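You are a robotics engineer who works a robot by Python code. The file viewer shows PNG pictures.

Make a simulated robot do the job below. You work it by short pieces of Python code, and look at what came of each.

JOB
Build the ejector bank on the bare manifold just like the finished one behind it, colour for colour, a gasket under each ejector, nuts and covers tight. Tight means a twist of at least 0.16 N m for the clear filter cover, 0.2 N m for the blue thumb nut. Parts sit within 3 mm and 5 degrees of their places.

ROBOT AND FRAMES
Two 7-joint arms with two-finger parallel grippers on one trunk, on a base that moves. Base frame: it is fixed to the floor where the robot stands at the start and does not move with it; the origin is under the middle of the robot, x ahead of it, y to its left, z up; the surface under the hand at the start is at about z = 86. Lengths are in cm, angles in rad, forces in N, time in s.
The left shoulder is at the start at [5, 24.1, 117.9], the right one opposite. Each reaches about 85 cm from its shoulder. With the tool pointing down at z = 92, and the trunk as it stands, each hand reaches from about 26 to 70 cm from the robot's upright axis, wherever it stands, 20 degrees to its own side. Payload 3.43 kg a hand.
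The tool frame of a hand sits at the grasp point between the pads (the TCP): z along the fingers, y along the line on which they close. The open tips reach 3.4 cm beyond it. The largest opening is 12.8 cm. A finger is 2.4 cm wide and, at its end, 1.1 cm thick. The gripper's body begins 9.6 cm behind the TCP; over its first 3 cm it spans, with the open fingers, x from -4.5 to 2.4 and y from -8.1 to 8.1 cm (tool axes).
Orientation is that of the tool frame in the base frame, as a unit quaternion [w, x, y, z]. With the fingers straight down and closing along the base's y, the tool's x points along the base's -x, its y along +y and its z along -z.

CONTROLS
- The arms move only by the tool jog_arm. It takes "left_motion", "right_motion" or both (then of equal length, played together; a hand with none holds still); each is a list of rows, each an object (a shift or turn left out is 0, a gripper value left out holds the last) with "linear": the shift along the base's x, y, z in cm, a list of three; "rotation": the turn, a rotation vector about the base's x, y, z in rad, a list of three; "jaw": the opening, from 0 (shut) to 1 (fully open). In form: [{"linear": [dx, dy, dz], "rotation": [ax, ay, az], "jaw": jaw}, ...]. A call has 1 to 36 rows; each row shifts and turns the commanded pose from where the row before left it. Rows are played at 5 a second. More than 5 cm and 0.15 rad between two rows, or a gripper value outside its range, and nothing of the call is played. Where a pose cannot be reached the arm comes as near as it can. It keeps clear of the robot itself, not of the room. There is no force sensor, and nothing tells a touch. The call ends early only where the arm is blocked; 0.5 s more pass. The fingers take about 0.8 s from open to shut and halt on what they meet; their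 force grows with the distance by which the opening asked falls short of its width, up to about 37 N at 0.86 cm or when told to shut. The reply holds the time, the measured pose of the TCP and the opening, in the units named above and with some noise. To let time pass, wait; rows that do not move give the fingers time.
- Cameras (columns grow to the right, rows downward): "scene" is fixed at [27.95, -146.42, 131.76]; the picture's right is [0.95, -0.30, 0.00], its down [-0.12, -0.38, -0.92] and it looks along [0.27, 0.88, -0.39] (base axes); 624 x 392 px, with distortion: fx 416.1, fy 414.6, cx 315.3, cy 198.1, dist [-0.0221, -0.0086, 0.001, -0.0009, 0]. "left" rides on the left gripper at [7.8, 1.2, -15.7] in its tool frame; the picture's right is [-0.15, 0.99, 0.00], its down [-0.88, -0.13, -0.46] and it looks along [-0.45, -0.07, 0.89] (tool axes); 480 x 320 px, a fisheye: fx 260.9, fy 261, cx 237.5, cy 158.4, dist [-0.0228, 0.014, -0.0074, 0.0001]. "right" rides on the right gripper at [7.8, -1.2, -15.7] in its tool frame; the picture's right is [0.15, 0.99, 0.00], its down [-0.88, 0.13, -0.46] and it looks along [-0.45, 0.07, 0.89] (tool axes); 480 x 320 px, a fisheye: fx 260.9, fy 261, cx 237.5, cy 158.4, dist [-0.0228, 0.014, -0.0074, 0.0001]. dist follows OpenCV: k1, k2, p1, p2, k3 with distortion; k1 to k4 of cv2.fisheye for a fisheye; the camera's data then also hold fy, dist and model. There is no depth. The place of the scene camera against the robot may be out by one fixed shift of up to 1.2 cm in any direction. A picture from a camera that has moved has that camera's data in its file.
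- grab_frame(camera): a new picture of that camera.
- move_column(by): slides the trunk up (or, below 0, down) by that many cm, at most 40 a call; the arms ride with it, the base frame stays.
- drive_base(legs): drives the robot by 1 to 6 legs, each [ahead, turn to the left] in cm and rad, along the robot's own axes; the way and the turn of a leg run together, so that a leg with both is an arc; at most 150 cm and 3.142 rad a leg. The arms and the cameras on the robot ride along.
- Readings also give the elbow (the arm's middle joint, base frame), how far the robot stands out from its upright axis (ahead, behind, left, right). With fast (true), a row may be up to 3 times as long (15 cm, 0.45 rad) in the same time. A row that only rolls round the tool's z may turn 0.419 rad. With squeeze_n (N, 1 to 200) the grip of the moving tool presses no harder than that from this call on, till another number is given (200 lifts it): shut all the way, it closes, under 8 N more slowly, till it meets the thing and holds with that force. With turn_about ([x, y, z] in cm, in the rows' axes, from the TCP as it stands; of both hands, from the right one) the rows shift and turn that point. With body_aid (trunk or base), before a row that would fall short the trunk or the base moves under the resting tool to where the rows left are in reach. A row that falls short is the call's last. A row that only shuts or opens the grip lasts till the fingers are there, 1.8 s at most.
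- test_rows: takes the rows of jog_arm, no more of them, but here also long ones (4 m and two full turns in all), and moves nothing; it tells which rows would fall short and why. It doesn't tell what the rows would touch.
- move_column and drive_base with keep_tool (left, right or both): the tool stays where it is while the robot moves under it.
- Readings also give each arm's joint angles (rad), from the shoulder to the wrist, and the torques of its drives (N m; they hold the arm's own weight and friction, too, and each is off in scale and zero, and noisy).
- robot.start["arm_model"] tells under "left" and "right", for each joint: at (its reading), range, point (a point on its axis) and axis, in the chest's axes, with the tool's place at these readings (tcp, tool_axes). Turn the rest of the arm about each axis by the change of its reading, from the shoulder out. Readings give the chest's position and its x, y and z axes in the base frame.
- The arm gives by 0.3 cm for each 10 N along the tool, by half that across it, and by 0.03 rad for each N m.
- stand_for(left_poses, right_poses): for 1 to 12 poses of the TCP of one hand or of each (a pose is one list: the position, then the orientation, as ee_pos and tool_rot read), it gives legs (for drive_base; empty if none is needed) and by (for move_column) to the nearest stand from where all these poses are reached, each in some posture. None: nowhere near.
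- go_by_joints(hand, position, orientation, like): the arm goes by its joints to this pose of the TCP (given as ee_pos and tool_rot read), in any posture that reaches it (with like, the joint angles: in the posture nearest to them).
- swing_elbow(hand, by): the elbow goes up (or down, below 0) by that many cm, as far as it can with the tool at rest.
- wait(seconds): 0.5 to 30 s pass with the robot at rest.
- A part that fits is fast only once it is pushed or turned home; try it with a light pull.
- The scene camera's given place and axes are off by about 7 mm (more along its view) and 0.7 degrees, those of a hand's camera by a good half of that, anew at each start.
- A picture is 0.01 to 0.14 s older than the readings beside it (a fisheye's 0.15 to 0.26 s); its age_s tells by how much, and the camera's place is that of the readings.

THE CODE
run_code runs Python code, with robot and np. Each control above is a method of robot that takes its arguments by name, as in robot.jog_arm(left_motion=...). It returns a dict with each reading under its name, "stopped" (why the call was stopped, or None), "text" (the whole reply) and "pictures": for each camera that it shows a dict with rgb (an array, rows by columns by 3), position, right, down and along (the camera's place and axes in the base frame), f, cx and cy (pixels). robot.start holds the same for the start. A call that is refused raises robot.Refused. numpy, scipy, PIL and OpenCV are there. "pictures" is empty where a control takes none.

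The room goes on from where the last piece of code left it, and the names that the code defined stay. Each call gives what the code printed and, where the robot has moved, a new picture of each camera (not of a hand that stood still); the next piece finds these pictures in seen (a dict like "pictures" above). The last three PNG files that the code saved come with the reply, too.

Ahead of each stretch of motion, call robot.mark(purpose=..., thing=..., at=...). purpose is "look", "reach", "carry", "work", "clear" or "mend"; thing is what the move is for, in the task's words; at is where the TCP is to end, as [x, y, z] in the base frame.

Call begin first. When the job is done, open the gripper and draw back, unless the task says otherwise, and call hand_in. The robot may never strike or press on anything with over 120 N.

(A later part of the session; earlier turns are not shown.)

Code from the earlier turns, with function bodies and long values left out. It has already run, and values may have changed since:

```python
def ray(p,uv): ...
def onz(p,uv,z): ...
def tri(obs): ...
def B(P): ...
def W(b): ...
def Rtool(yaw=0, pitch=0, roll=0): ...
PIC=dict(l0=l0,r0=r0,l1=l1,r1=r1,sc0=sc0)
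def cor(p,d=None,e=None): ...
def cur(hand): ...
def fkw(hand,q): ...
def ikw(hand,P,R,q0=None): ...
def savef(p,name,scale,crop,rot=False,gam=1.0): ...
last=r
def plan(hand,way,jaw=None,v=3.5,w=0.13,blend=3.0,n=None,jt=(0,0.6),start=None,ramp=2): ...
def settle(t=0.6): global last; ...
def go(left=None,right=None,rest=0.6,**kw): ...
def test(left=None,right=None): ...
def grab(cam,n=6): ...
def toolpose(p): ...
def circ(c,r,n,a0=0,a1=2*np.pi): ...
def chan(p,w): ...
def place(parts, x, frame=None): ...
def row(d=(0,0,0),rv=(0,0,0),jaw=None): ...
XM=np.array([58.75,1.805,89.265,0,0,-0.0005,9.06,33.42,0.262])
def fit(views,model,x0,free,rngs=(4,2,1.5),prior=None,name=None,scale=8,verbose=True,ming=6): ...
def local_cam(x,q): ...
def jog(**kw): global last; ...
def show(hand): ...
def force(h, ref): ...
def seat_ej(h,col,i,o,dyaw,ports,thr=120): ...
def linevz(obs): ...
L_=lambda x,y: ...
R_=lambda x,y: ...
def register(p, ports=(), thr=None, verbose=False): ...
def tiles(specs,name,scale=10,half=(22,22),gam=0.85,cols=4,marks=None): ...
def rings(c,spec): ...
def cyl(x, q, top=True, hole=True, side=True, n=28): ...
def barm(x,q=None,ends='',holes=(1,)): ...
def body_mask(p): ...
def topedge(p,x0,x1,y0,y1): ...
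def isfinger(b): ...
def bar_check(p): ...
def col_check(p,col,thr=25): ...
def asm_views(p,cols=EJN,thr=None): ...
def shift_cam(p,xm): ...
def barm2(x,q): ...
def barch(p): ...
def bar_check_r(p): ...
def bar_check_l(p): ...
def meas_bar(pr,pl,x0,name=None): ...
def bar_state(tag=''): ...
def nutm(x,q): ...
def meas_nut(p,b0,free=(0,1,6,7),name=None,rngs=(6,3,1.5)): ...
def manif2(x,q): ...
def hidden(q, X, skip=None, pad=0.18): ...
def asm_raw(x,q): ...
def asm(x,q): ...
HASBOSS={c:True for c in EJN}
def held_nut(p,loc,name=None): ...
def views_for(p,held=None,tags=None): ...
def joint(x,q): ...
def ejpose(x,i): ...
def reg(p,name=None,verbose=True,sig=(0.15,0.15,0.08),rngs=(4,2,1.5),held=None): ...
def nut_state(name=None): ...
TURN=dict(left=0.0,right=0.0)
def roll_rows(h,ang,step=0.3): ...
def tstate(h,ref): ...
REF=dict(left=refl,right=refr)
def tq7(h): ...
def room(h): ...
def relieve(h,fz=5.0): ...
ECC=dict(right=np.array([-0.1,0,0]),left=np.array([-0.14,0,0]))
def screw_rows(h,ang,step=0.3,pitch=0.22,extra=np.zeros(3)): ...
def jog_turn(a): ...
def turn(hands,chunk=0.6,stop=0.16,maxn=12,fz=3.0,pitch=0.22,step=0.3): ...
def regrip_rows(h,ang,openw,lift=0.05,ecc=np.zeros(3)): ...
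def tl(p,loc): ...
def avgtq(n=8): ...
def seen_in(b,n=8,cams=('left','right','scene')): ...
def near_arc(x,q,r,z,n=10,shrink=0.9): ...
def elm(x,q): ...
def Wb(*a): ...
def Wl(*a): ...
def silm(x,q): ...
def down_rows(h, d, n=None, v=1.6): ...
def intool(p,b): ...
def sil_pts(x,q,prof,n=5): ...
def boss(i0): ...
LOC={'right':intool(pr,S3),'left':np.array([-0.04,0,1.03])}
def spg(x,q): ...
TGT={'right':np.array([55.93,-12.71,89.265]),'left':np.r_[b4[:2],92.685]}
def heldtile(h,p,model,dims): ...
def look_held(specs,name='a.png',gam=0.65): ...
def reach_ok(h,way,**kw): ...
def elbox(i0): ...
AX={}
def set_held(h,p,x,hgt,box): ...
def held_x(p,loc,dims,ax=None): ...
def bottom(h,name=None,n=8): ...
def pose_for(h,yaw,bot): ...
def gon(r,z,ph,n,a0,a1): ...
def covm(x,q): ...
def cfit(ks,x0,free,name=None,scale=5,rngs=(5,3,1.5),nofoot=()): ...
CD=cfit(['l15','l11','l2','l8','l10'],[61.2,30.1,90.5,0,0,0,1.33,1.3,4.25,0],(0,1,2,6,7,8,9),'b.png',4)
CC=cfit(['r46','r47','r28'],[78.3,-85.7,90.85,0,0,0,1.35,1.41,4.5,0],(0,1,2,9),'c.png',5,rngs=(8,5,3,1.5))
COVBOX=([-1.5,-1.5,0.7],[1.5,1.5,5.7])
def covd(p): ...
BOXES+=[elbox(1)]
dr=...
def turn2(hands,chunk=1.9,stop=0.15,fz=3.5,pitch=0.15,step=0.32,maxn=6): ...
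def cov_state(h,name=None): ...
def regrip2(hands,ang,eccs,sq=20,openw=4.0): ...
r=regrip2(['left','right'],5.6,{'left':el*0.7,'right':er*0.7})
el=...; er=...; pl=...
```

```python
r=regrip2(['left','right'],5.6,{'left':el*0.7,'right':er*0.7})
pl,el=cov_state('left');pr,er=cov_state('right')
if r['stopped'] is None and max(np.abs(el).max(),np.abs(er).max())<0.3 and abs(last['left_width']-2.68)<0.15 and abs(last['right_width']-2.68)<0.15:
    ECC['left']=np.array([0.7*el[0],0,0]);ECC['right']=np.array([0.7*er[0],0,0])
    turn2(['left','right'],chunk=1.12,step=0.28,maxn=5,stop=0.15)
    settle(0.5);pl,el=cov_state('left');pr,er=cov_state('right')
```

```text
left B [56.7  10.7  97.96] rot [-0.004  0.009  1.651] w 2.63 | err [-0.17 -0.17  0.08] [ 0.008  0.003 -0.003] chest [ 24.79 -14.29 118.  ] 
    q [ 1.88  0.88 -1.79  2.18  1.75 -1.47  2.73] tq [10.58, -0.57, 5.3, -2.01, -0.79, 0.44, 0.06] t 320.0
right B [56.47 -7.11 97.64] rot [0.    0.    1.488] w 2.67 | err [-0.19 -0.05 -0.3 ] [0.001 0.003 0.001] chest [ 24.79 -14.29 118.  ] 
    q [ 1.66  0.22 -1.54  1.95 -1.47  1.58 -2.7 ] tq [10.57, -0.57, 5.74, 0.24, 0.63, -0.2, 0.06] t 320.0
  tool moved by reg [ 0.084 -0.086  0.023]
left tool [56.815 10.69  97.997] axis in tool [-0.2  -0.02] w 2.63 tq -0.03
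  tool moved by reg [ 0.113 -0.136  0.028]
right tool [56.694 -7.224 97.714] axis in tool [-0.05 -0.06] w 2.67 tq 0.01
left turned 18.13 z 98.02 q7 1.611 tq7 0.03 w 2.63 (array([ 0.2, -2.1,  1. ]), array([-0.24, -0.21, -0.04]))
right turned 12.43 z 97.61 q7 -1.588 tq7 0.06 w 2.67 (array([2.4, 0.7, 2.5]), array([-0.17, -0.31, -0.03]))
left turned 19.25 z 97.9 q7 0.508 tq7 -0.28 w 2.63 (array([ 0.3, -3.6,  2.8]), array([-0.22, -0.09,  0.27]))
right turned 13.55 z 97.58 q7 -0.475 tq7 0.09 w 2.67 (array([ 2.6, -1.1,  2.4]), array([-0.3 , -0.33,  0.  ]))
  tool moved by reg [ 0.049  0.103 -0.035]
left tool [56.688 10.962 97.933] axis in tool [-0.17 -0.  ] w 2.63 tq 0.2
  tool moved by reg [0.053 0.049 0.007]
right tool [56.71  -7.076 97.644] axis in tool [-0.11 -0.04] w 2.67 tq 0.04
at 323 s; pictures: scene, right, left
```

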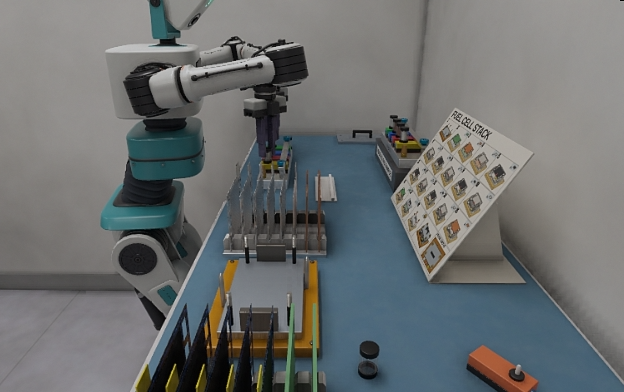

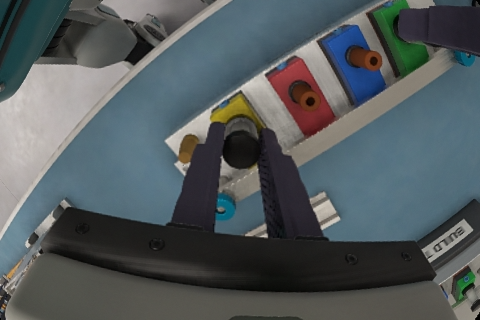

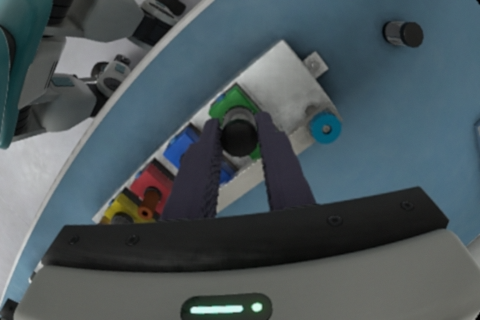

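```python
ECC['left']=np.array([-0.12,0,0]);ECC['right']=np.array([-0.07,0,0])
lr=screw_rows('left',0.12,0.06,0.0);rr=screw_rows('right',0.56,0.28,0.15)
r=jog(left_motion=lr,right_motion=rr,squeeze_n=26);TURN['left']+=0.12;TURN['right']+=0.56
for h in('left','right'): tstate(h,REF[h]);print(tq7(h))
```

```text
left turned 19.37 z 97.89 q7 0.4 tq7 -0.27 w 2.63 (array([-0.6, -2.1,  3.8]), array([-0.11,  0.04,  0.26]))
0.30000000000000004
right turned 14.11 z 97.61 q7 0.075 tq7 0.07 w 2.65 (array([-0.5, -2.5,  2.2]), array([ 0.12, -0.4 , -0.02]))
0.02500000000000001
at 324 s; pictures: scene, right, left
```

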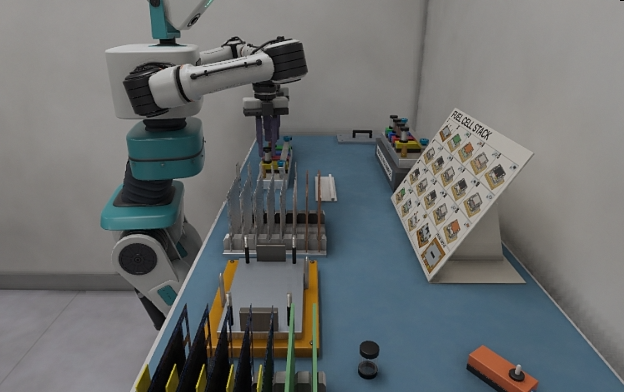

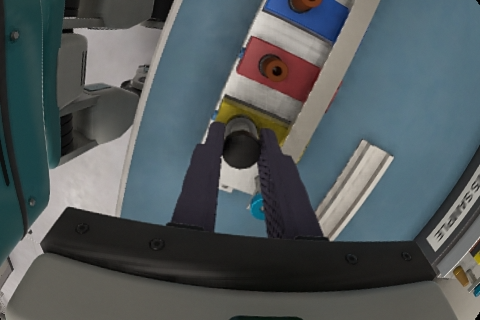

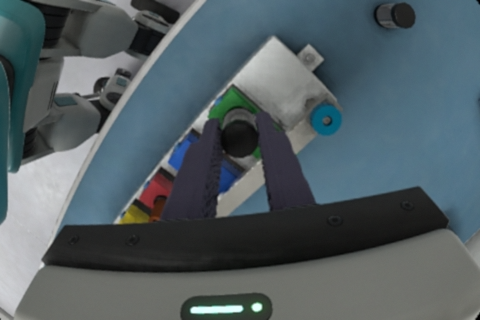

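```python
def covbox(i0):
    b=boss(i0)-XM[:3];return (np.array([b[0]-1.3,b[1]-1.3,3.0]),np.array([b[0]+1.3,b[1]+1.3,7.7]))
BOXES+=[covbox(3),covbox(0)];HASBOSS['green']=False;HASBOSS['yellow']=False
robot.mark(purpose='clear',thing='clear filter cover on the green ejector',at=[float(a) for a in cur('left')[0]+Wb(-0.6,1.2,3.8)])
jog(left_motion=[row(jaw=4.6)]);print(last['left_width'])
Pl,Rl=cur('left')
lr=plan('left',[(Pl+Wb(-0.6,1.0,4.2),Rl,1.5),(Wb(CD[0],CD[1],101),Rtool(0.5),3.5),(Wb(CD[0],CD[1],94.7),Rtool(0.58))],v=3.2,w=0.13)
ang=room('right')-0.05
rr=[row() for i in range(4)]+screw_rows('right',ang,0.3,0.15)
print(len(lr),len(rr))
if test(lr,rr):
    robot.mark(purpose='reach',thing='clear filter cover (left hand); right hand screws its cover on',at=Wl(CD[0],CD[1],91.8))
    go(left=lr,right=rr,rest=0.6,squeeze_n=20);TURN['right']+=ang;tstate('right',REF['right'])
    pl=grab('left');PIC['l39']=pl
    cd=cfit(['l39'],[*CD[:2],90.85,0,0,0,1.35,1.41,4.5,0.055],(0,1,9),'b.png',8);print(B(toolpose(pl)[0]))
    pr,er=cov_state('right');PIC['r54']=pr
```

```text
4.64
15 14
15 every row is in reach
left B [61.38 30.2  95.  ] rot [-0.002  0.002  0.576] w 4.64 | err [-0.08  0.06  0.32] [ 0.001 -0.004 -0.005] chest [ 24.67 -14.12 117.87] 
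    q [ 1.76  1.18 -1.79  1.79  1.64 -1.52  0.99] tq [10.54, -1.04, 5.62, -0.46, 0.0, -0.02, 0.0] t 328.7
right B [56.55 -7.21 97.54] rot [ 0.    -0.002  2.164] w 2.65 | err [-0.22 -0.1  -0.18] [ 0.001  0.003 -0.001] chest [ 24.67 -14.12 117.87] 
    q [ 2.01  0.17 -1.87  1.95 -1.22  1.23  2.82] tq [9.39, 1.64, 3.25, -1.93, -0.39, 0.32, 0.06] t 328.7
right turned 16.92 z 97.54 q7 2.815 tq7 0.06 w 2.65 (array([-5.5,  1.1,  4.5]), array([ 0.  , -0.9 , -0.02]))
flats 0.0 score [0.008 0.009 0.017 0.034 0.05  0.07  0.081 0.083 0.072 0.053 0.036 0.016]
fit n [52] med 0.12 x [61.503 30.182 90.85   0.     0.     0.     1.35   1.41   4.5    0.002]
[61.507 30.154 95.026]
  tool moved by reg [ 0.275 -0.151  0.123]
right tool [56.762 -7.274 97.669] axis in tool [-0.08 -0.05] w 2.65 tq 0.01
at 329 s; pictures: scene, right, left, b.png
```

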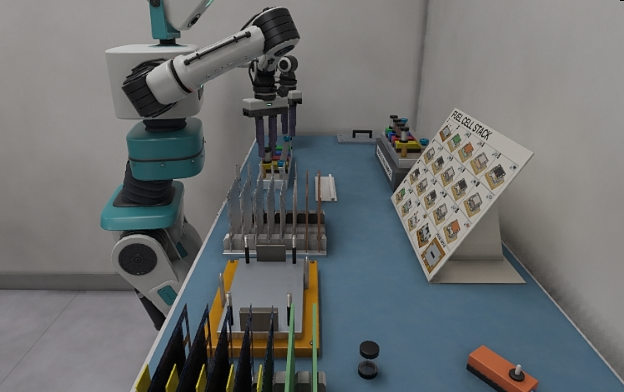

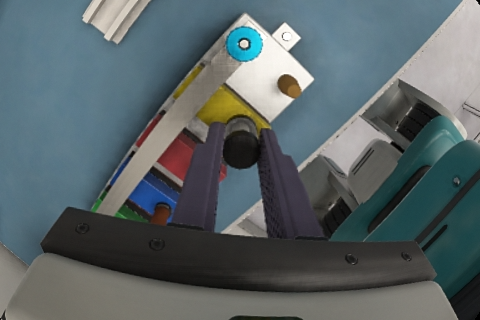

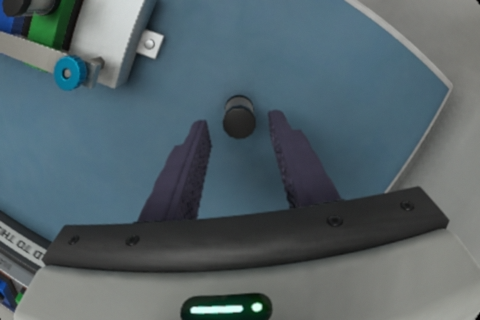

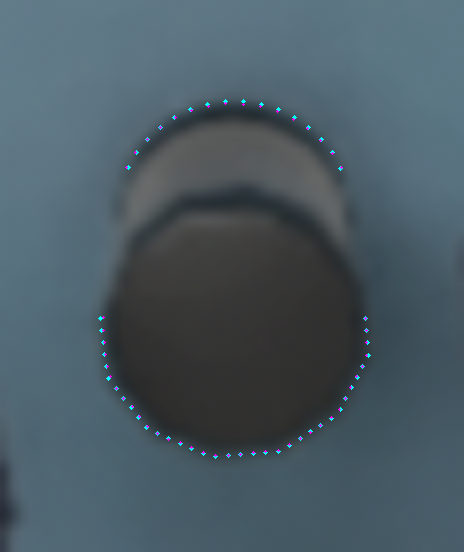

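```python
Rr_=regrip_rows('right',4.19,4.0,lift=0.15,ecc=er*0.7)
dl=np.array([cd[0],cd[1],91.78])-B(toolpose(pl)[0])
jog(right_motion=Rr_[:2])
lr=down_rows('left',dl,6);lr[0]['rotation']=[0,0,-0.025];lr[1]['rotation']=[0,0,-0.025]
go(left=lr,right=Rr_[2:-2],rest=0.5);REF['right']=np.array(last['right_joint torques'])
pl=grab('left');PIC['l40']=pl;cdb=cfit(['l40'],cd,(0,1));print(intool(pl,cdb))
pr,er=cov_state('right')
if abs(intool(pl,cdb)[1])<0.3 and np.abs(er).max()<0.3:
    jog(left_motion=[row(jaw=0)],right_motion=[row(jaw=0)],squeeze_n=20);print(last['left_width'],last['right_width'])
    ECC['right']=np.array([0.7*er[0],0,0])
    robot.mark(purpose='work',thing='screw the clear filter cover tight on the yellow ejector',at=[float(a) for a in cur('right')[0]])
    turn2(['right'],chunk=1.4,step=0.28,maxn=1)
    turn2(['right'],chunk=0.5,step=0.25,maxn=5,stop=0.2)
    pl2=grab('left');PIC['l41']=pl2;cdc=cfit(['l41'],cdb,(0,1),'b.png',8,rngs=(2,));print(intool(pl2,cdc),B(toolpose(pl2)[0]),last['left_width'])
```

```text
left B [61.4  30.09 91.52] rot [-0.001  0.004  0.528] w 4.64 | err [-0.07 -0.08  0.09] [ 0.002 -0.001 -0.003] chest [ 24.71 -14.12 117.82] 
    q [ 1.73  1.18 -1.85  1.78  1.6  -1.43  0.94] tq [10.4, -0.92, 5.54, -0.42, -0.01, -0.01, 0.04] t 333.1
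right B [56.51 -7.1  97.34] rot [0.005 0.005 0.073] w 4.07 | err [-0.18 -0.08 -0.32] [0.005 0.004 0.001] chest [ 24.71 -14.12 117.82] 
    q [ 1.72  0.22 -1.6   1.95 -1.44  1.51 -1.3 ] tq [11.1, 0.92, 5.63, -0.91, -0.04, -0.04, 0.07] t 333.1
fit n [52] med 0.15 x [61.388 30.154 90.85   0.     0.     0.     1.35   1.41   4.5    0.002]
[0.031 0.093 0.714]
  tool moved by reg [-0.029 -0.108  0.052]
right tool [56.67  -7.079 97.419] axis in tool [-0.1  -0.12] w 4.07 tq 0.03
2.68 2.67
right turned 18.32 z 97.32 q7 0.087 tq7 0.1 w 2.67 (array([-0.6, -4.1,  2.4]), array([ 0.12, -0.11,  0.03]))
right turned 18.82 z 97.31 q7 0.576 tq7 0.34 w 2.65 (array([-0.3, -4.2,  3.3]), array([ 0.22, -0.17,  0.27]))
fit n [52] med 0.17 x [61.488 30.106 90.85   0.     0.     0.     1.35   1.41   4.5    0.002]
[0.015 0.014 0.742] [61.511 30.103 91.592] 2.68
at 337 s; pictures: scene, right, left, b.png
```

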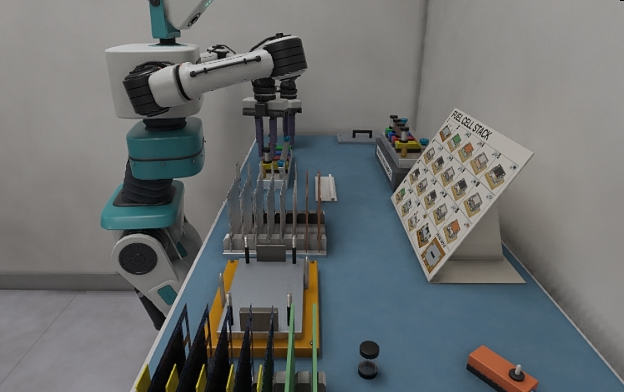

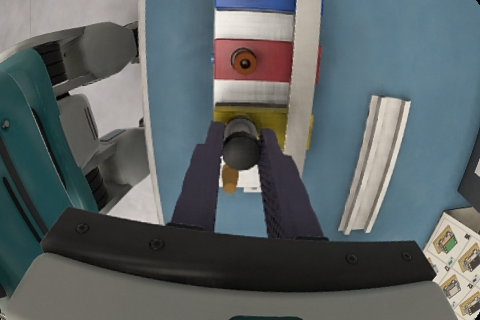

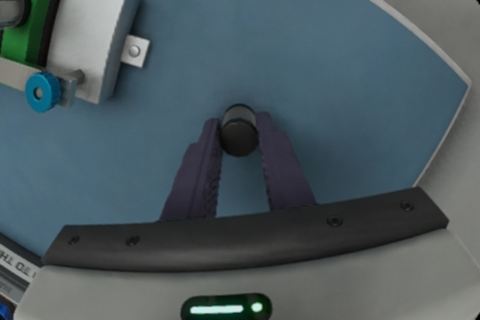

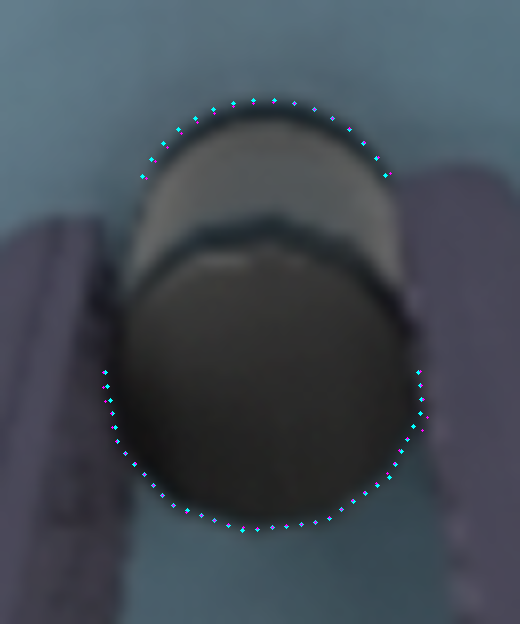

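```python
r=jog(right_motion=screw_rows('right',0.12,0.06,0.0),squeeze_n=26);TURN['right']+=0.12
tstate('right',REF['right']);print(tq7('right'))
set_held('left',pl2,cdc,4.55,COVBOX);AX['left']=np.array([0,0,1.0]);LOC['left'][0]=0.0
for yaw,p in[(-0.655,0.25),(-0.655,0.3),(-0.655,0.35),(-0.655,0.4),(-0.92,0.25),(-0.92,0.3),(-1.18,0.25),(-1.18,0.3)]:
    R=Rtool(yaw,p);G=Wb(CC[0],CC[1],90.1)-1.7*R[:,2]
    print(yaw,p,B(G).round(1),reach_ok('right',[(cur('right')[0]+[0,0,4],cur('right')[1]),(Wb(79,-28,102),Rtool(-0.9)),(G+Wb(1,5,8),R),(G,R)])[:200])
savef(PIC['r46'],'a.png',3,(0,0,480,320))
```

```text
right turned 18.94 z 97.33 q7 0.691 tq7 0.42 w 2.64 (array([-1.8, -4.6,  2.9]), array([ 0.27, -0.08,  0.35]))
0.375
left [0.015 0.    0.742] [-0.003  0.     1.   ]
-0.655 0.25 [ 78.  -86.2  91.7] right hand would fall short: row 9 (row 9: joint 7 at its end (1 is at the shoulder); short by 1.3 cm and 0.0 rad; another posture of the arm reaches the last pose; with body_aid the robot looks for a
-0.655 0.3 [ 78.  -86.2  91.7] every row is in reach
-0.655 0.35 [ 77.9 -86.1  91.7] every row is in reach
-0.655 0.4 [ 77.8 -86.1  91.7] every row is in reach
-0.92 0.25 [ 78.1 -86.1  91.7] every row is in reach
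-0.92 0.3 [ 78.1 -86.1  91.7] every row is in reach
-1.18 0.25 [ 78.2 -86.1  91.7] every row is in reach
-1.18 0.3 [ 78.2 -86.   91.7] every row is in reach
at 337 s; pictures: scene, right, a.png
```

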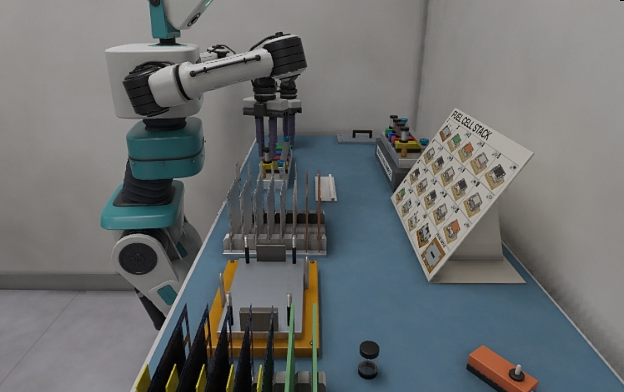

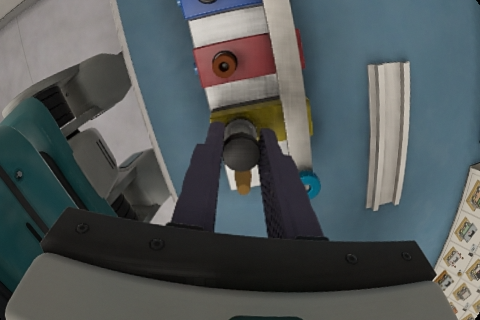

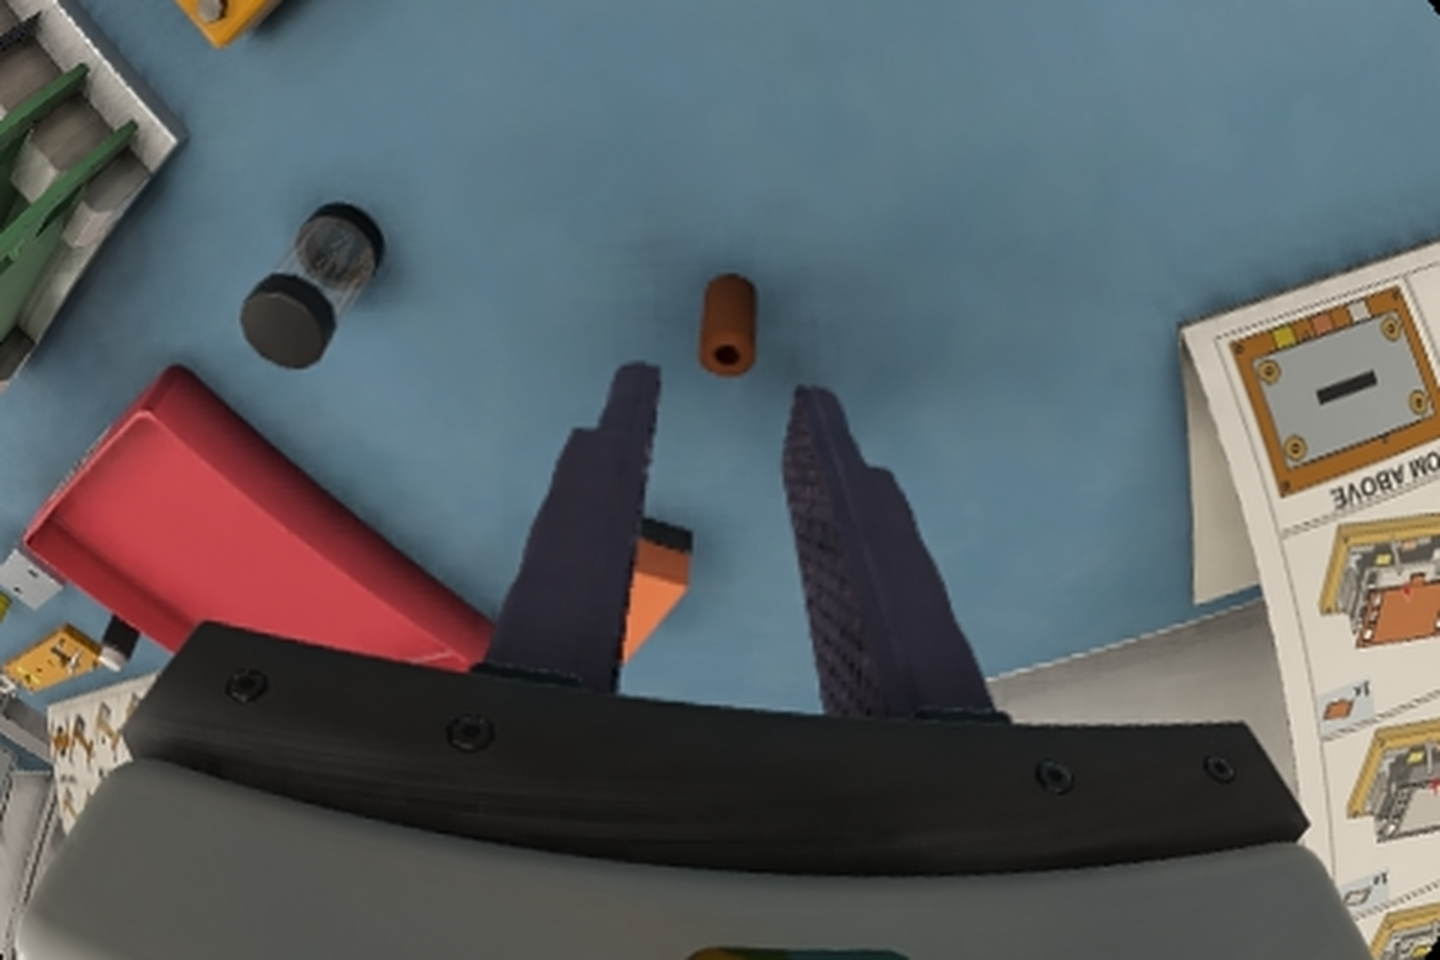

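```python
ps=grab('scene',8)
savef(ps,'a.png',5,(200,270,440,392),gam=0.75)
savef(PIC['r1'],'b.png',6,(0,0,160,170),gam=0.75)
savef(PIC['r28'],'c.png',5,(0,0,200,240),gam=0.75)
print(B(onz(cor(PIC['r46']),(61.3,45.7),86.3)[0]),B(onz(cor(PIC['r46']),(1,128),86.3)[0]),B(onz(cor(PIC['r46']),(58,122),86.3)[0]))
```

```text
[ 72.152 -88.553  86.3  ] [  71.603 -110.059   86.3  ] [ 77.817 -97.851  86.3  ]
at 337 s; pictures: a.png, b.png, c.png
```

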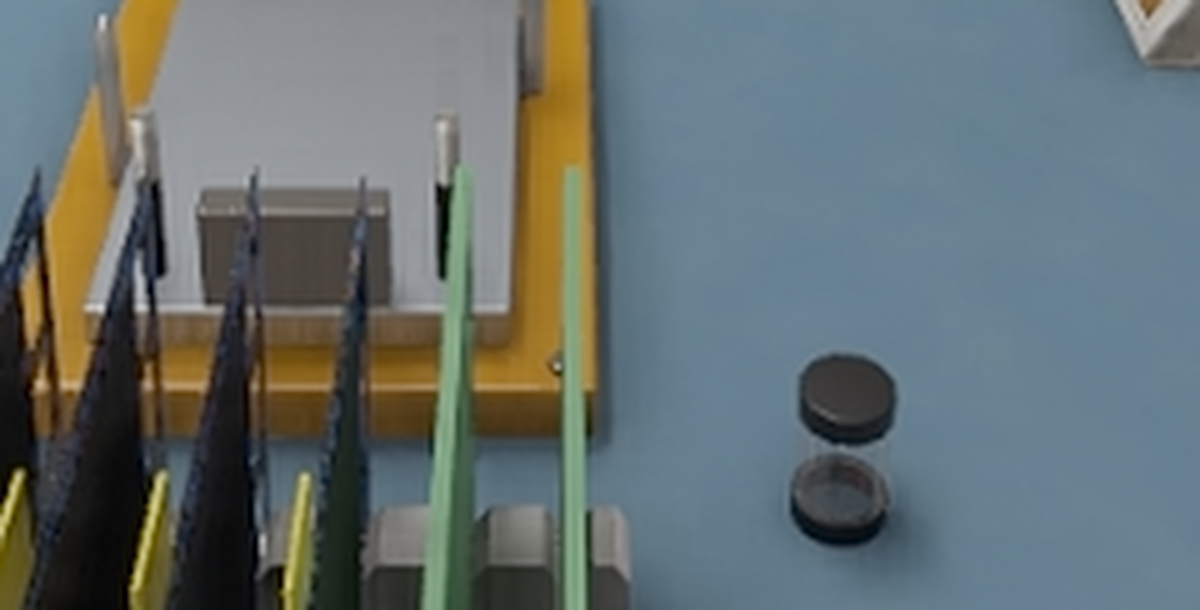

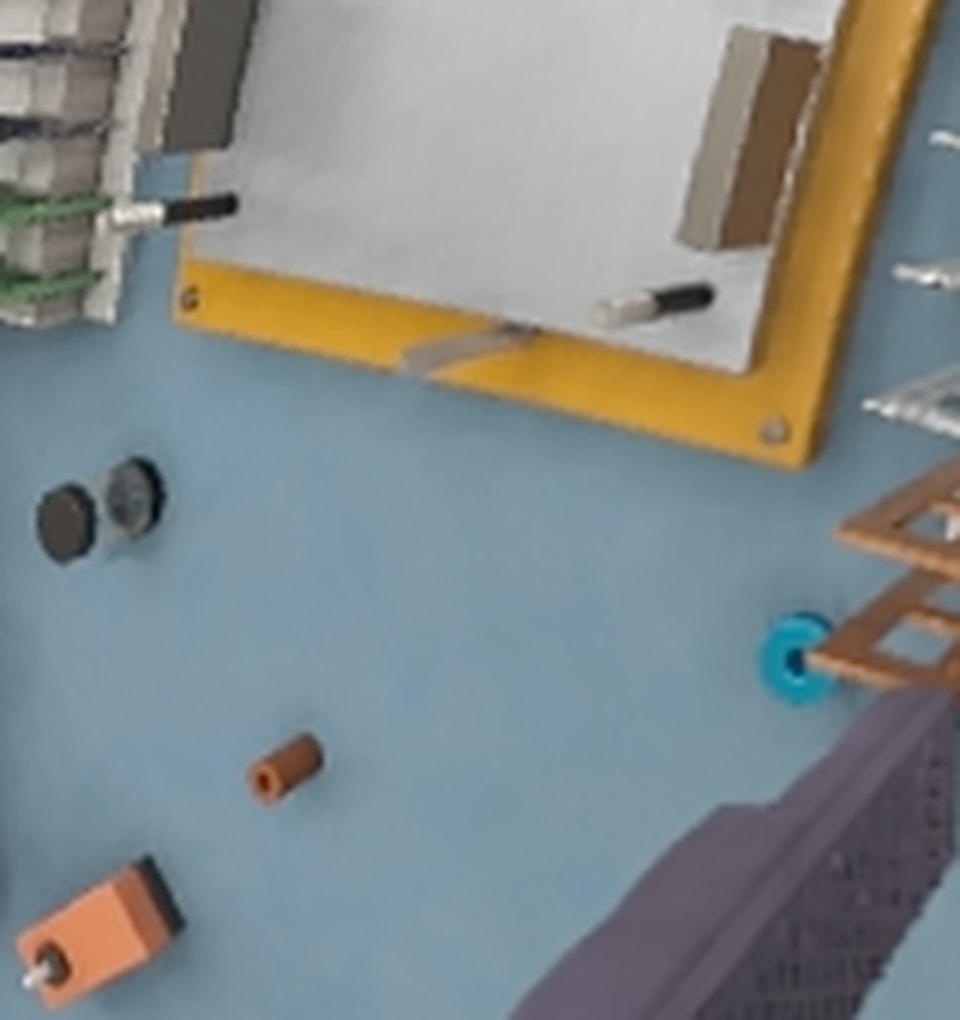

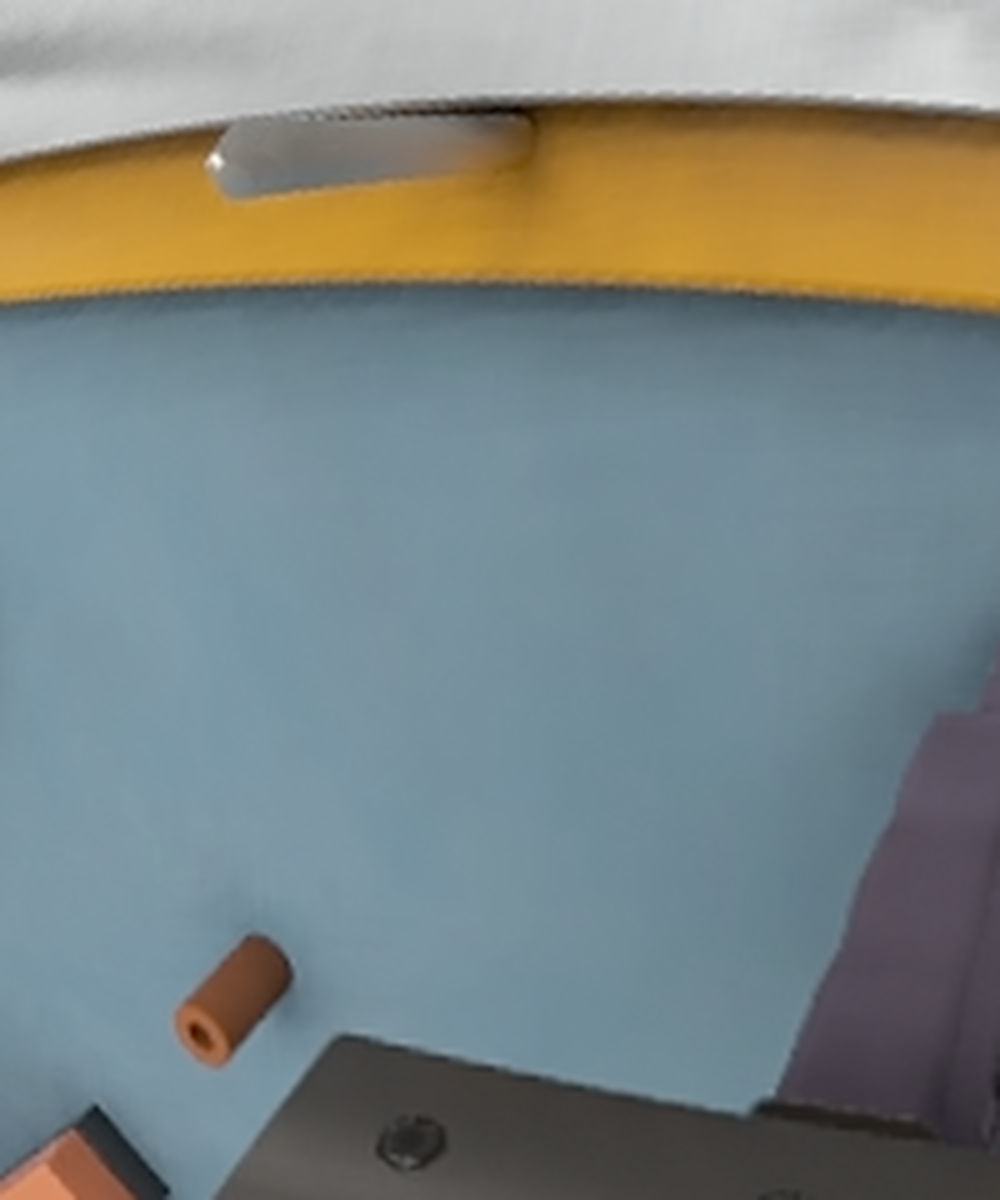

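```python
q=cor(ps)
def onv(q,uv,v):
    d=B(ray(q,uv)[0]);c=B(q['position']);return c+d*(v-c[1])/d[1]
print('plate top',onv(q,(200+572/5-0.5,270+167/5-0.5),-89.3),onv(q,(200+462/5-0.5,270+167/5-0.5),-89.3),'cover top check',onv(q,(200+847/5-0.5,270+388/5-0.5),-86.48))
print('pin top',tri([(q,(200+446/5-0.5,270+117/5-0.5)),(cor(PIC['r1']),(110/6-0.5,218/6-0.5))]))
X,e=tri([(q,(200+446/5-0.5,270+117/5-0.5)),(cor(PIC['r1']),(110/6-0.5,218/6-0.5))]);print(B(X))
def boxpts(lo,hi,n=9):
    g=np.meshgrid(*[np.linspace(a,b,n) for a,b in zip(lo,hi)]);return np.stack([a.ravel() for a in g],1)
GP=np.vstack([boxpts((-4.5,-8.1,-15),(2.4,8.1,-9.6),13),boxpts((4,-4,-19),(10.5,2,-13.0)),boxpts((-1.2,-4.2,-9.6),(1.2,4.2,3.1))])
def clear(G,R,lo,hi):
    P=B(G+GP@R.T);d=np.maximum(np.maximum(np.array(lo)-P,P-np.array(hi)),0);return np.linalg.norm(d,axis=1).min().round(1)
for yaw,p in[(-0.655,0.3),(-0.655,0.4),(-0.92,0.25),(-1.18,0.2),(-1.18,0.25),(-1.18,0.3),(-1.18,0.35),(-1.7,0.35),(-1.7,0.45)]:
    R=Rtool(yaw,p);G=Wb(CC[0],CC[1],90.1)-1.7*R[:,2]
    print(yaw,p,'rack',clear(G,R,(48,-110,86),(70.9,-88.8,101.5)),'pins',clear(G,R,(48,-84,86),(70.5,-58,96)),reach_ok('right',[(cur('right')[0]+[0,0,4],cur('right')[1]),(Wb(79,-28,102),Rtool(-0.9)),(G+Wb(1,5,8),R),(G,R)])[:100])
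```

```text
plate top [ 69.961 -89.3    99.499] [ 67.235 -89.3    99.5  ] cover top check [ 77.626 -86.48   89.756]
pin top (array([ 39.686, -96.803,  94.78 ]), [array([ 2.8, -0.4]), array([ 0.2, -2.4])])
[ 66.62 -80.67  94.78]
-0.655 0.3 rack 0.0 pins 4.5 every row is in reach
-0.655 0.4 rack 0.0 pins 3.6 every row is in reach
-0.92 0.25 rack 0.0 pins 4.0 every row is in reach
-1.18 0.2 rack 0.0 pins 3.5 right hand would fall short: row 9 (row 9: the arm is stretched; short by 1.5 cm and 0.0 rad; no cle
-1.18 0.25 rack 0.1 pins 3.3 every row is in reach
-1.18 0.3 rack 0.2 pins 3.1 every row is in reach
-1.18 0.35 rack 0.4 pins 2.9 every row is in reach
-1.7 0.35 rack 3.0 pins 3.9 right hand would fall short: row 9 (row 9: the arm is stretched; short by 0.3 cm and 0.0 rad; anothe
-1.7 0.45 rack 3.3 pins 3.3 every row is in reach
at 337 s; pictures: scene
```

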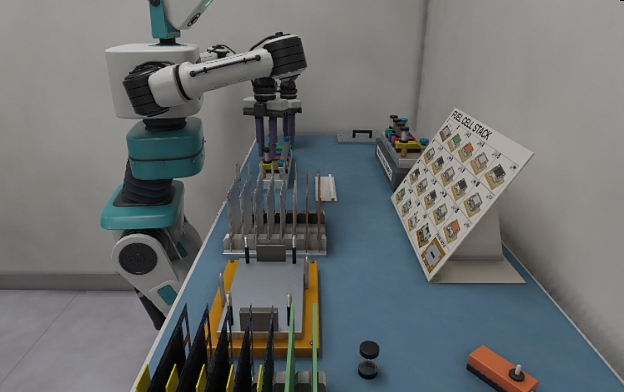

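```python
RC=Rtool(-1.6,0.42);GC=Wb(CC[0],CC[1],90.1)-1.7*RC[:,2]
print('rack',clear(GC,RC,(48,-110,86),(70.9,-88.8,101.0)),'pins',clear(GC,RC,(48,-84,86),(70.5,-58,96)))
TGT['left']=np.r_[boss(2)[:2],92.78]
for yaw in(1.3,1.45):
    Gl,Ql=pose_for('left',yaw,TGT['left']+[0,0,3.3]);print(yaw,ikw('left',Gl,Ql,[1.9,0.8,-1.7,2.1,1.8,-1.55,2.7]))
Gl,Ql=pose_for('left',1.48,TGT['left']+[0,0,3.3])
Pr,Rr=cur('right');Pl,Rl=cur('left')
rr=plan('right',[(Pr+[0,0,5],Rr,1.5),(Wb(80,-28,102),Rtool(-1.6,0.15),7.0),(GC+Wb(0.8,5,9),RC,5.0),(GC+[0,0,3.4],RC)],v=4.0,w=0.13)
lr=plan('left',[(Pl+[0,0,12.3],Rl,3.0),(Gl+[0,0,2.3],Ql,1.5),(Gl,Ql)],v=3.0,w=0.13,n=len(rr)-2)
ok=test(lr,rr)
q0=ikw('right',GC,RC,[1.4,1.4,-1.55,0.9,-1.7,1.1,-1.8]);print(q0);print(B(fkw('right',q0[0])[2]).round(1))
```

```text
rack 3.3 pins 3.4
1.3 (array([ 1.862,  0.692, -1.64 ,  2.141,  1.822, -1.549,  2.553]), np.float64(1.3756045042721967e-05))
1.45 (array([ 1.877,  0.691, -1.656,  2.141,  1.829, -1.538,  2.7  ]), np.float64(1.0784713300502908e-05))
26 every row is in reach
(array([ 1.467,  1.191, -1.629,  0.593, -1.866,  1.307, -1.883]), np.float64(5.016153459508709e-06))
[[ 32.9 -30.8 118. ]
 [ 34.  -37.1 118. ]
 [ 39.  -45.  117.7]
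 [ 52.2 -62.2 116.5]
 [ 60.2 -67.9 115.6]
 [ 78.7 -76.2 113.2]
 [ 78.6 -78.4 108.2]]
at 337 s; pictures: scene
```

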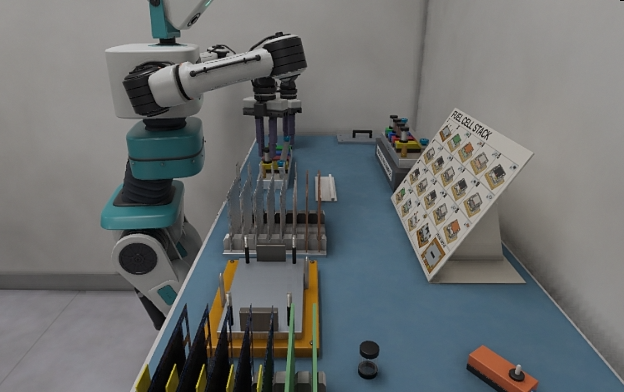

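```python
robot.mark(purpose='clear',thing='clear filter cover on the yellow ejector',at=[float(a) for a in Pr+[0,0,5]])
jog(right_motion=[row(jaw=4.6)]);print(last['right_width'])
Gl,Ql=pose_for('left',1.56,TGT['left']+[0,0,3.3])
Pr,Rr=cur('right');Pl,Rl=cur('left')
rr=plan('right',[(Pr+[0,0,5],Rr,1.5),(Wb(80,-28,102),Rtool(-1.6,0.15),7.0),(GC+Wb(0.8,5,9),RC,5.0),(GC+[0,0,3.4],RC)],v=4.0,w=0.13)
lr=plan('left',[(Pl+[0,0,12.3],Rl,3.0),(Gl+[0,0,2.3],Ql,1.5),(Gl,Ql)],v=3.0,w=0.13,n=len(rr)-2)
if test(lr,rr):
    robot.mark(purpose='carry',thing='clear filter cover to the blue ejector (left hand); right hand reaches for the last cover',at=[float(a) for a in Gl-[0,0,3.3]])
    go(left=lr,right=rr,rest=0.7,squeeze_n=20)
    REF['left']=np.array(last['left_joint torques'])
    pl,dl=bottom('left','a.png');PIC['l42']=pl
    pr=grab('right');PIC['r55']=pr
    cc=cfit(['r55'],[*CC[:2],90.85,0,0,0,1.35,1.41,4.5,0.393],(0,1,9),'b.png',8);print(B(toolpose(pr)[0]))
    look_held([('left',pl,covm,covd(pl))],'c.png',gam=0.55)
```

```text
4.66
26 every row is in reach
left B [ 56.63   4.85 101.29] rot [ 0.001 -0.004  1.561] w 2.65 | err [-0.18 -0.03  0.03] [ 0.005 -0.002 -0.002] chest [ 24.71 -14.28 118.07] 
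    q [ 1.96  0.68 -1.74  2.14  1.86 -1.47  2.8 ] tq [10.73, -0.3, 4.7, -1.8, -0.03, 0.06, 0.05] t 344.8
right B [ 78.44 -85.8   95.12] rot [-0.341 -0.326 -1.575] w 4.66 | err [-0.15 -0.05 -0.25] [ 0.003  0.001 -0.002] chest [ 24.71 -14.28 118.07] 
    q [ 1.7   1.19 -1.93  0.61 -1.75  1.33 -1.89] tq [8.73, -1.92, 2.9, -1.59, -0.5, -0.15, 0.04] t 344.8
  tool moved by reg [ 0.112 -0.084 -0.085]
left bottom [56.859  4.744 95.958] to go [-0.116  0.024 -3.178] tilt [0.    0.001] F (array([0., 0., 0.]), array([0., 0., 0.])) w 2.65
flats 0.39 score [0.03  0.039 0.046 0.047 0.05  0.045 0.038 0.028 0.025 0.018 0.019 0.024]
fit n [52] med 0.12 x [ 78.394 -86.395  90.85    0.      0.      0.      1.35    1.41    4.5     0.415]
[ 78.592 -85.835  95.111]
tile origin 214 101
at 345 s; pictures: scene, right, left, a.png, b.png, c.png
```

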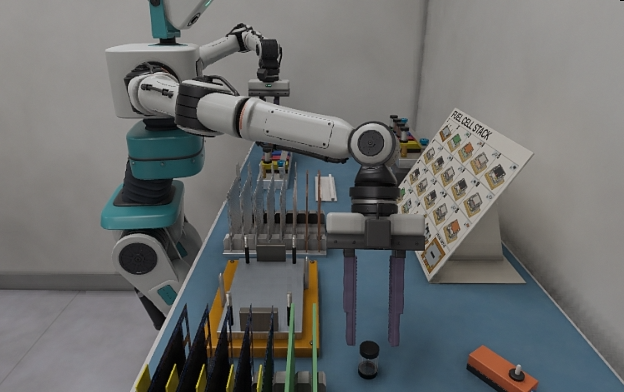

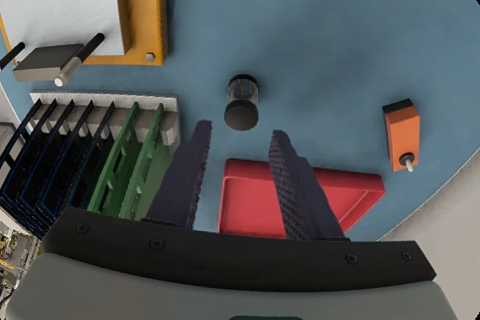

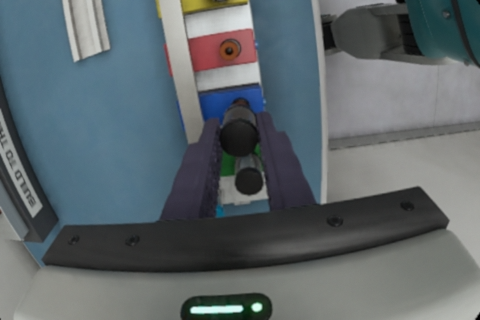

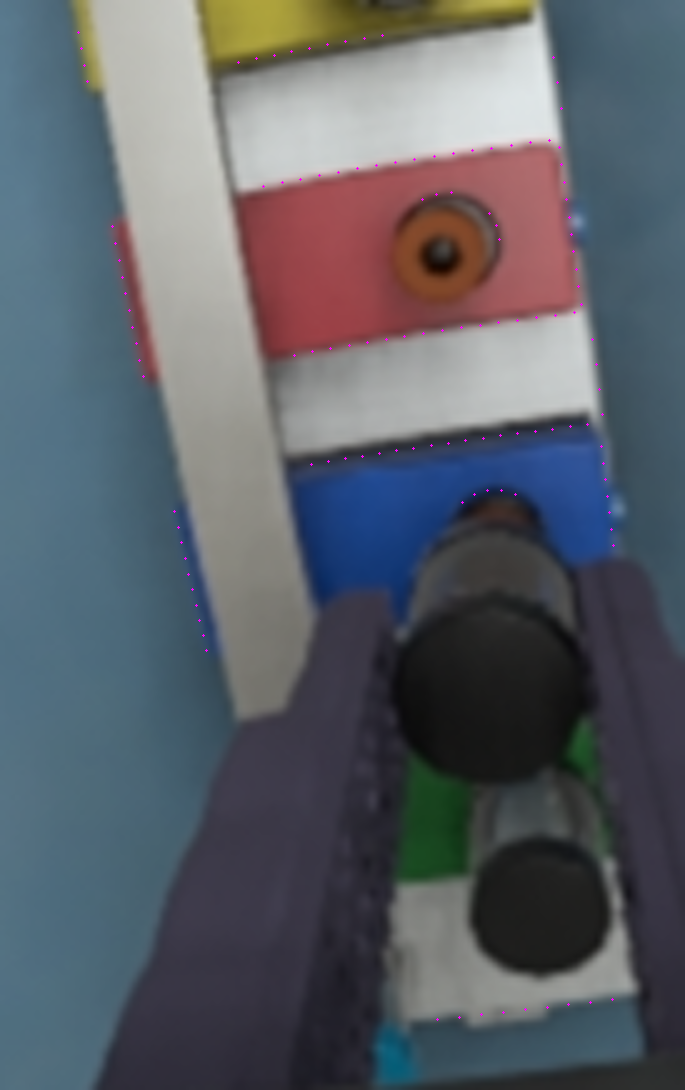

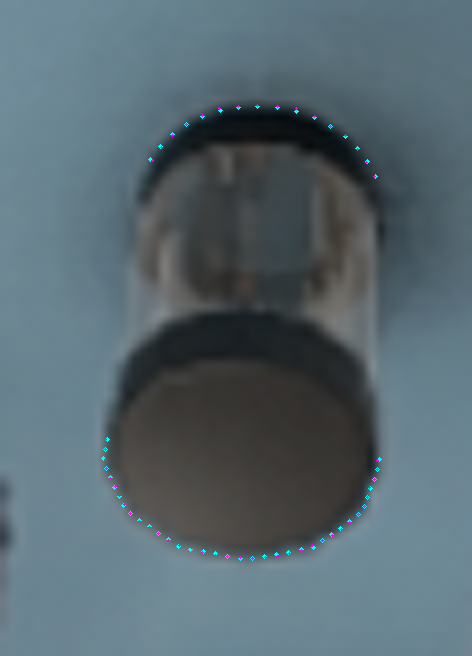

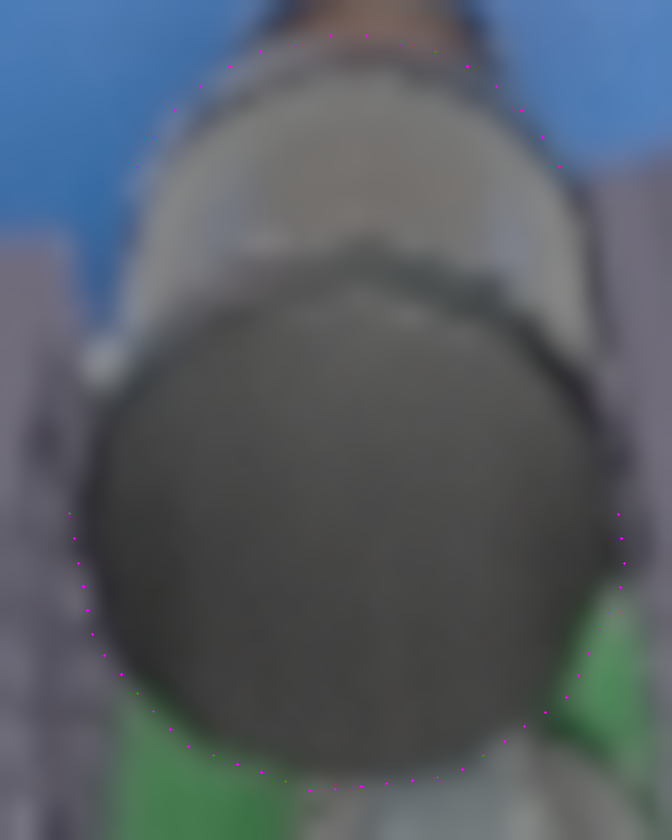

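```python
def capm(x,q):
    rc,rr_,h,ph=x[6:10];c=local_cam(x,q);a=np.arctan2(c[1],c[0]);return place(circ((0,0,-0.06),rc,30,a+1.6,a+2*np.pi-1.6),x)
g=fit([(cor(pl),chan(pl,(-0.4,-0.4,-0.2)))],capm,[*boss(3)[:2],96.85,0,0,0,1.36,1.4,4.55,0],(0,2,6),name='a.png',scale=8,rngs=(3,2,1.5),prior=lambda y:np.array([(y[6]-1.35)/0.05]))
GC=Wb(cc[0],cc[1],90.1)-1.7*RC[:,2];dr=B(GC)-B(toolpose(pr)[0]);print(dr)
go(left=[row((dl[0],dl[1],-0.1)),row((0,0,-0.9)),row((0,0,-0.9)),row((0,0,-0.55)),row((0,0,-0.35))],right=down_rows('right',dr,5),rest=0.6)
pl,dl=bottom('left')
pr=grab('right');PIC['r56']=pr;ccb=cfit(['r56'],cc,(0,1));print(intool(pr,ccb),B(toolpose(pr)[0]))
if force('left',REF['left'])[0][2]<3 and np.abs(dl[:2]).max()<0.2 and abs(intool(pr,ccb)[1])<0.3:
    go(left=[row((dl[0],dl[1],-0.1)),row((0,0,dl[2]-0.1)),row(),row(),row()],right=[row(jaw=0)],rest=0.7,squeeze_n=20)
    pl,dl=bottom('left')
    pr2=grab('right');PIC['r57']=pr2;ccc=cfit(['r57'],ccb,(0,1),'b.png',8,rngs=(2,));print(intool(pr2,ccc),B(toolpose(pr2)[0]),last['right_width'])
```

```text
fit n [30] med 0.10 x [56.754 10.87  96.766  0.     0.     0.     1.325  1.4    4.55   0.   ]
[-0.178  0.133 -3.459]
left B [56.62  5.01 98.57] rot [ 0.001 -0.004  1.561] w 2.65 | err [-0.07  0.1   0.11] [ 0.005 -0.002 -0.002] chest [ 24.71 -14.28 118.07] 
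    q [ 1.9   0.69 -1.78  2.17  1.78 -1.43  2.82] tq [11.12, -0.91, 4.71, -1.38, -0.01, 0.0, 0.02] t 346.7
right B [ 78.32 -85.72  91.56] rot [-0.341 -0.327 -1.573] w 4.66 | err [-0.09 -0.11 -0.36] [ 0.003  0.001 -0.   ] chest [ 24.71 -14.28 118.07] 
    q [ 1.6   1.19 -1.93  0.61 -1.71  1.25 -1.86] tq [9.06, -0.06, 2.89, -1.93, -0.49, -0.14, 0.04] t 346.7
  tool moved by reg [ 0.077 -0.183 -0.059]
left bottom [56.736  4.896 93.21 ] to go [ 0.006 -0.128 -0.43 ] tilt [0.001 0.002] F (array([ 0.9,  0.6, -0.3]), array([-0.2 ,  0.17,  0.03])) w 2.65
fit n [52] med 0.13 x [ 78.325 -86.352  90.85    0.      0.      0.      1.35    1.41    4.5     0.415]
[-0.301 -0.06   0.945] [ 78.406 -85.693  91.589]
left B [56.49  4.84 97.95] rot [-0.001 -0.009  1.561] w 2.65 | err [-0.21  0.06  0.12] [ 0.007 -0.006 -0.002] chest [ 24.73 -14.2  118.14] 
    q [ 1.89  0.68 -1.79  2.17  1.77 -1.42  2.83] tq [9.86, -0.83, 4.14, -1.16, -0.06, 0.5, 0.02] t 348.9
right B [ 78.25 -85.69  91.71] rot [-0.338 -0.333 -1.573] w 2.64 | err [-0.16 -0.08 -0.21] [ 0.001 -0.005  0.001] chest [ 24.73 -14.2  118.14] 
    q [ 1.61  1.2  -1.93  0.62 -1.71  1.25 -1.85] tq [7.92, -0.47, 2.72, -1.48, -0.17, 0.09, 0.04] t 348.9
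  tool moved by reg [ 0.112 -0.089 -0.04 ]
left bottom [56.72   4.792 92.698] to go [ 0.022 -0.024  0.082] tilt [0.003 0.004] F (array([0.4, 1.8, 3.8]), array([-0.03,  0.26,  0.03])) w 2.65
fit n [47] med 0.17 x [ 78.343 -86.379  90.85    0.      0.      0.      1.35    1.41    4.5     0.415]
[-0.312 -0.001  1.034] [ 78.365 -85.669  91.663] 2.64
at 349 s; pictures: scene, right, left, a.png, b.png
```

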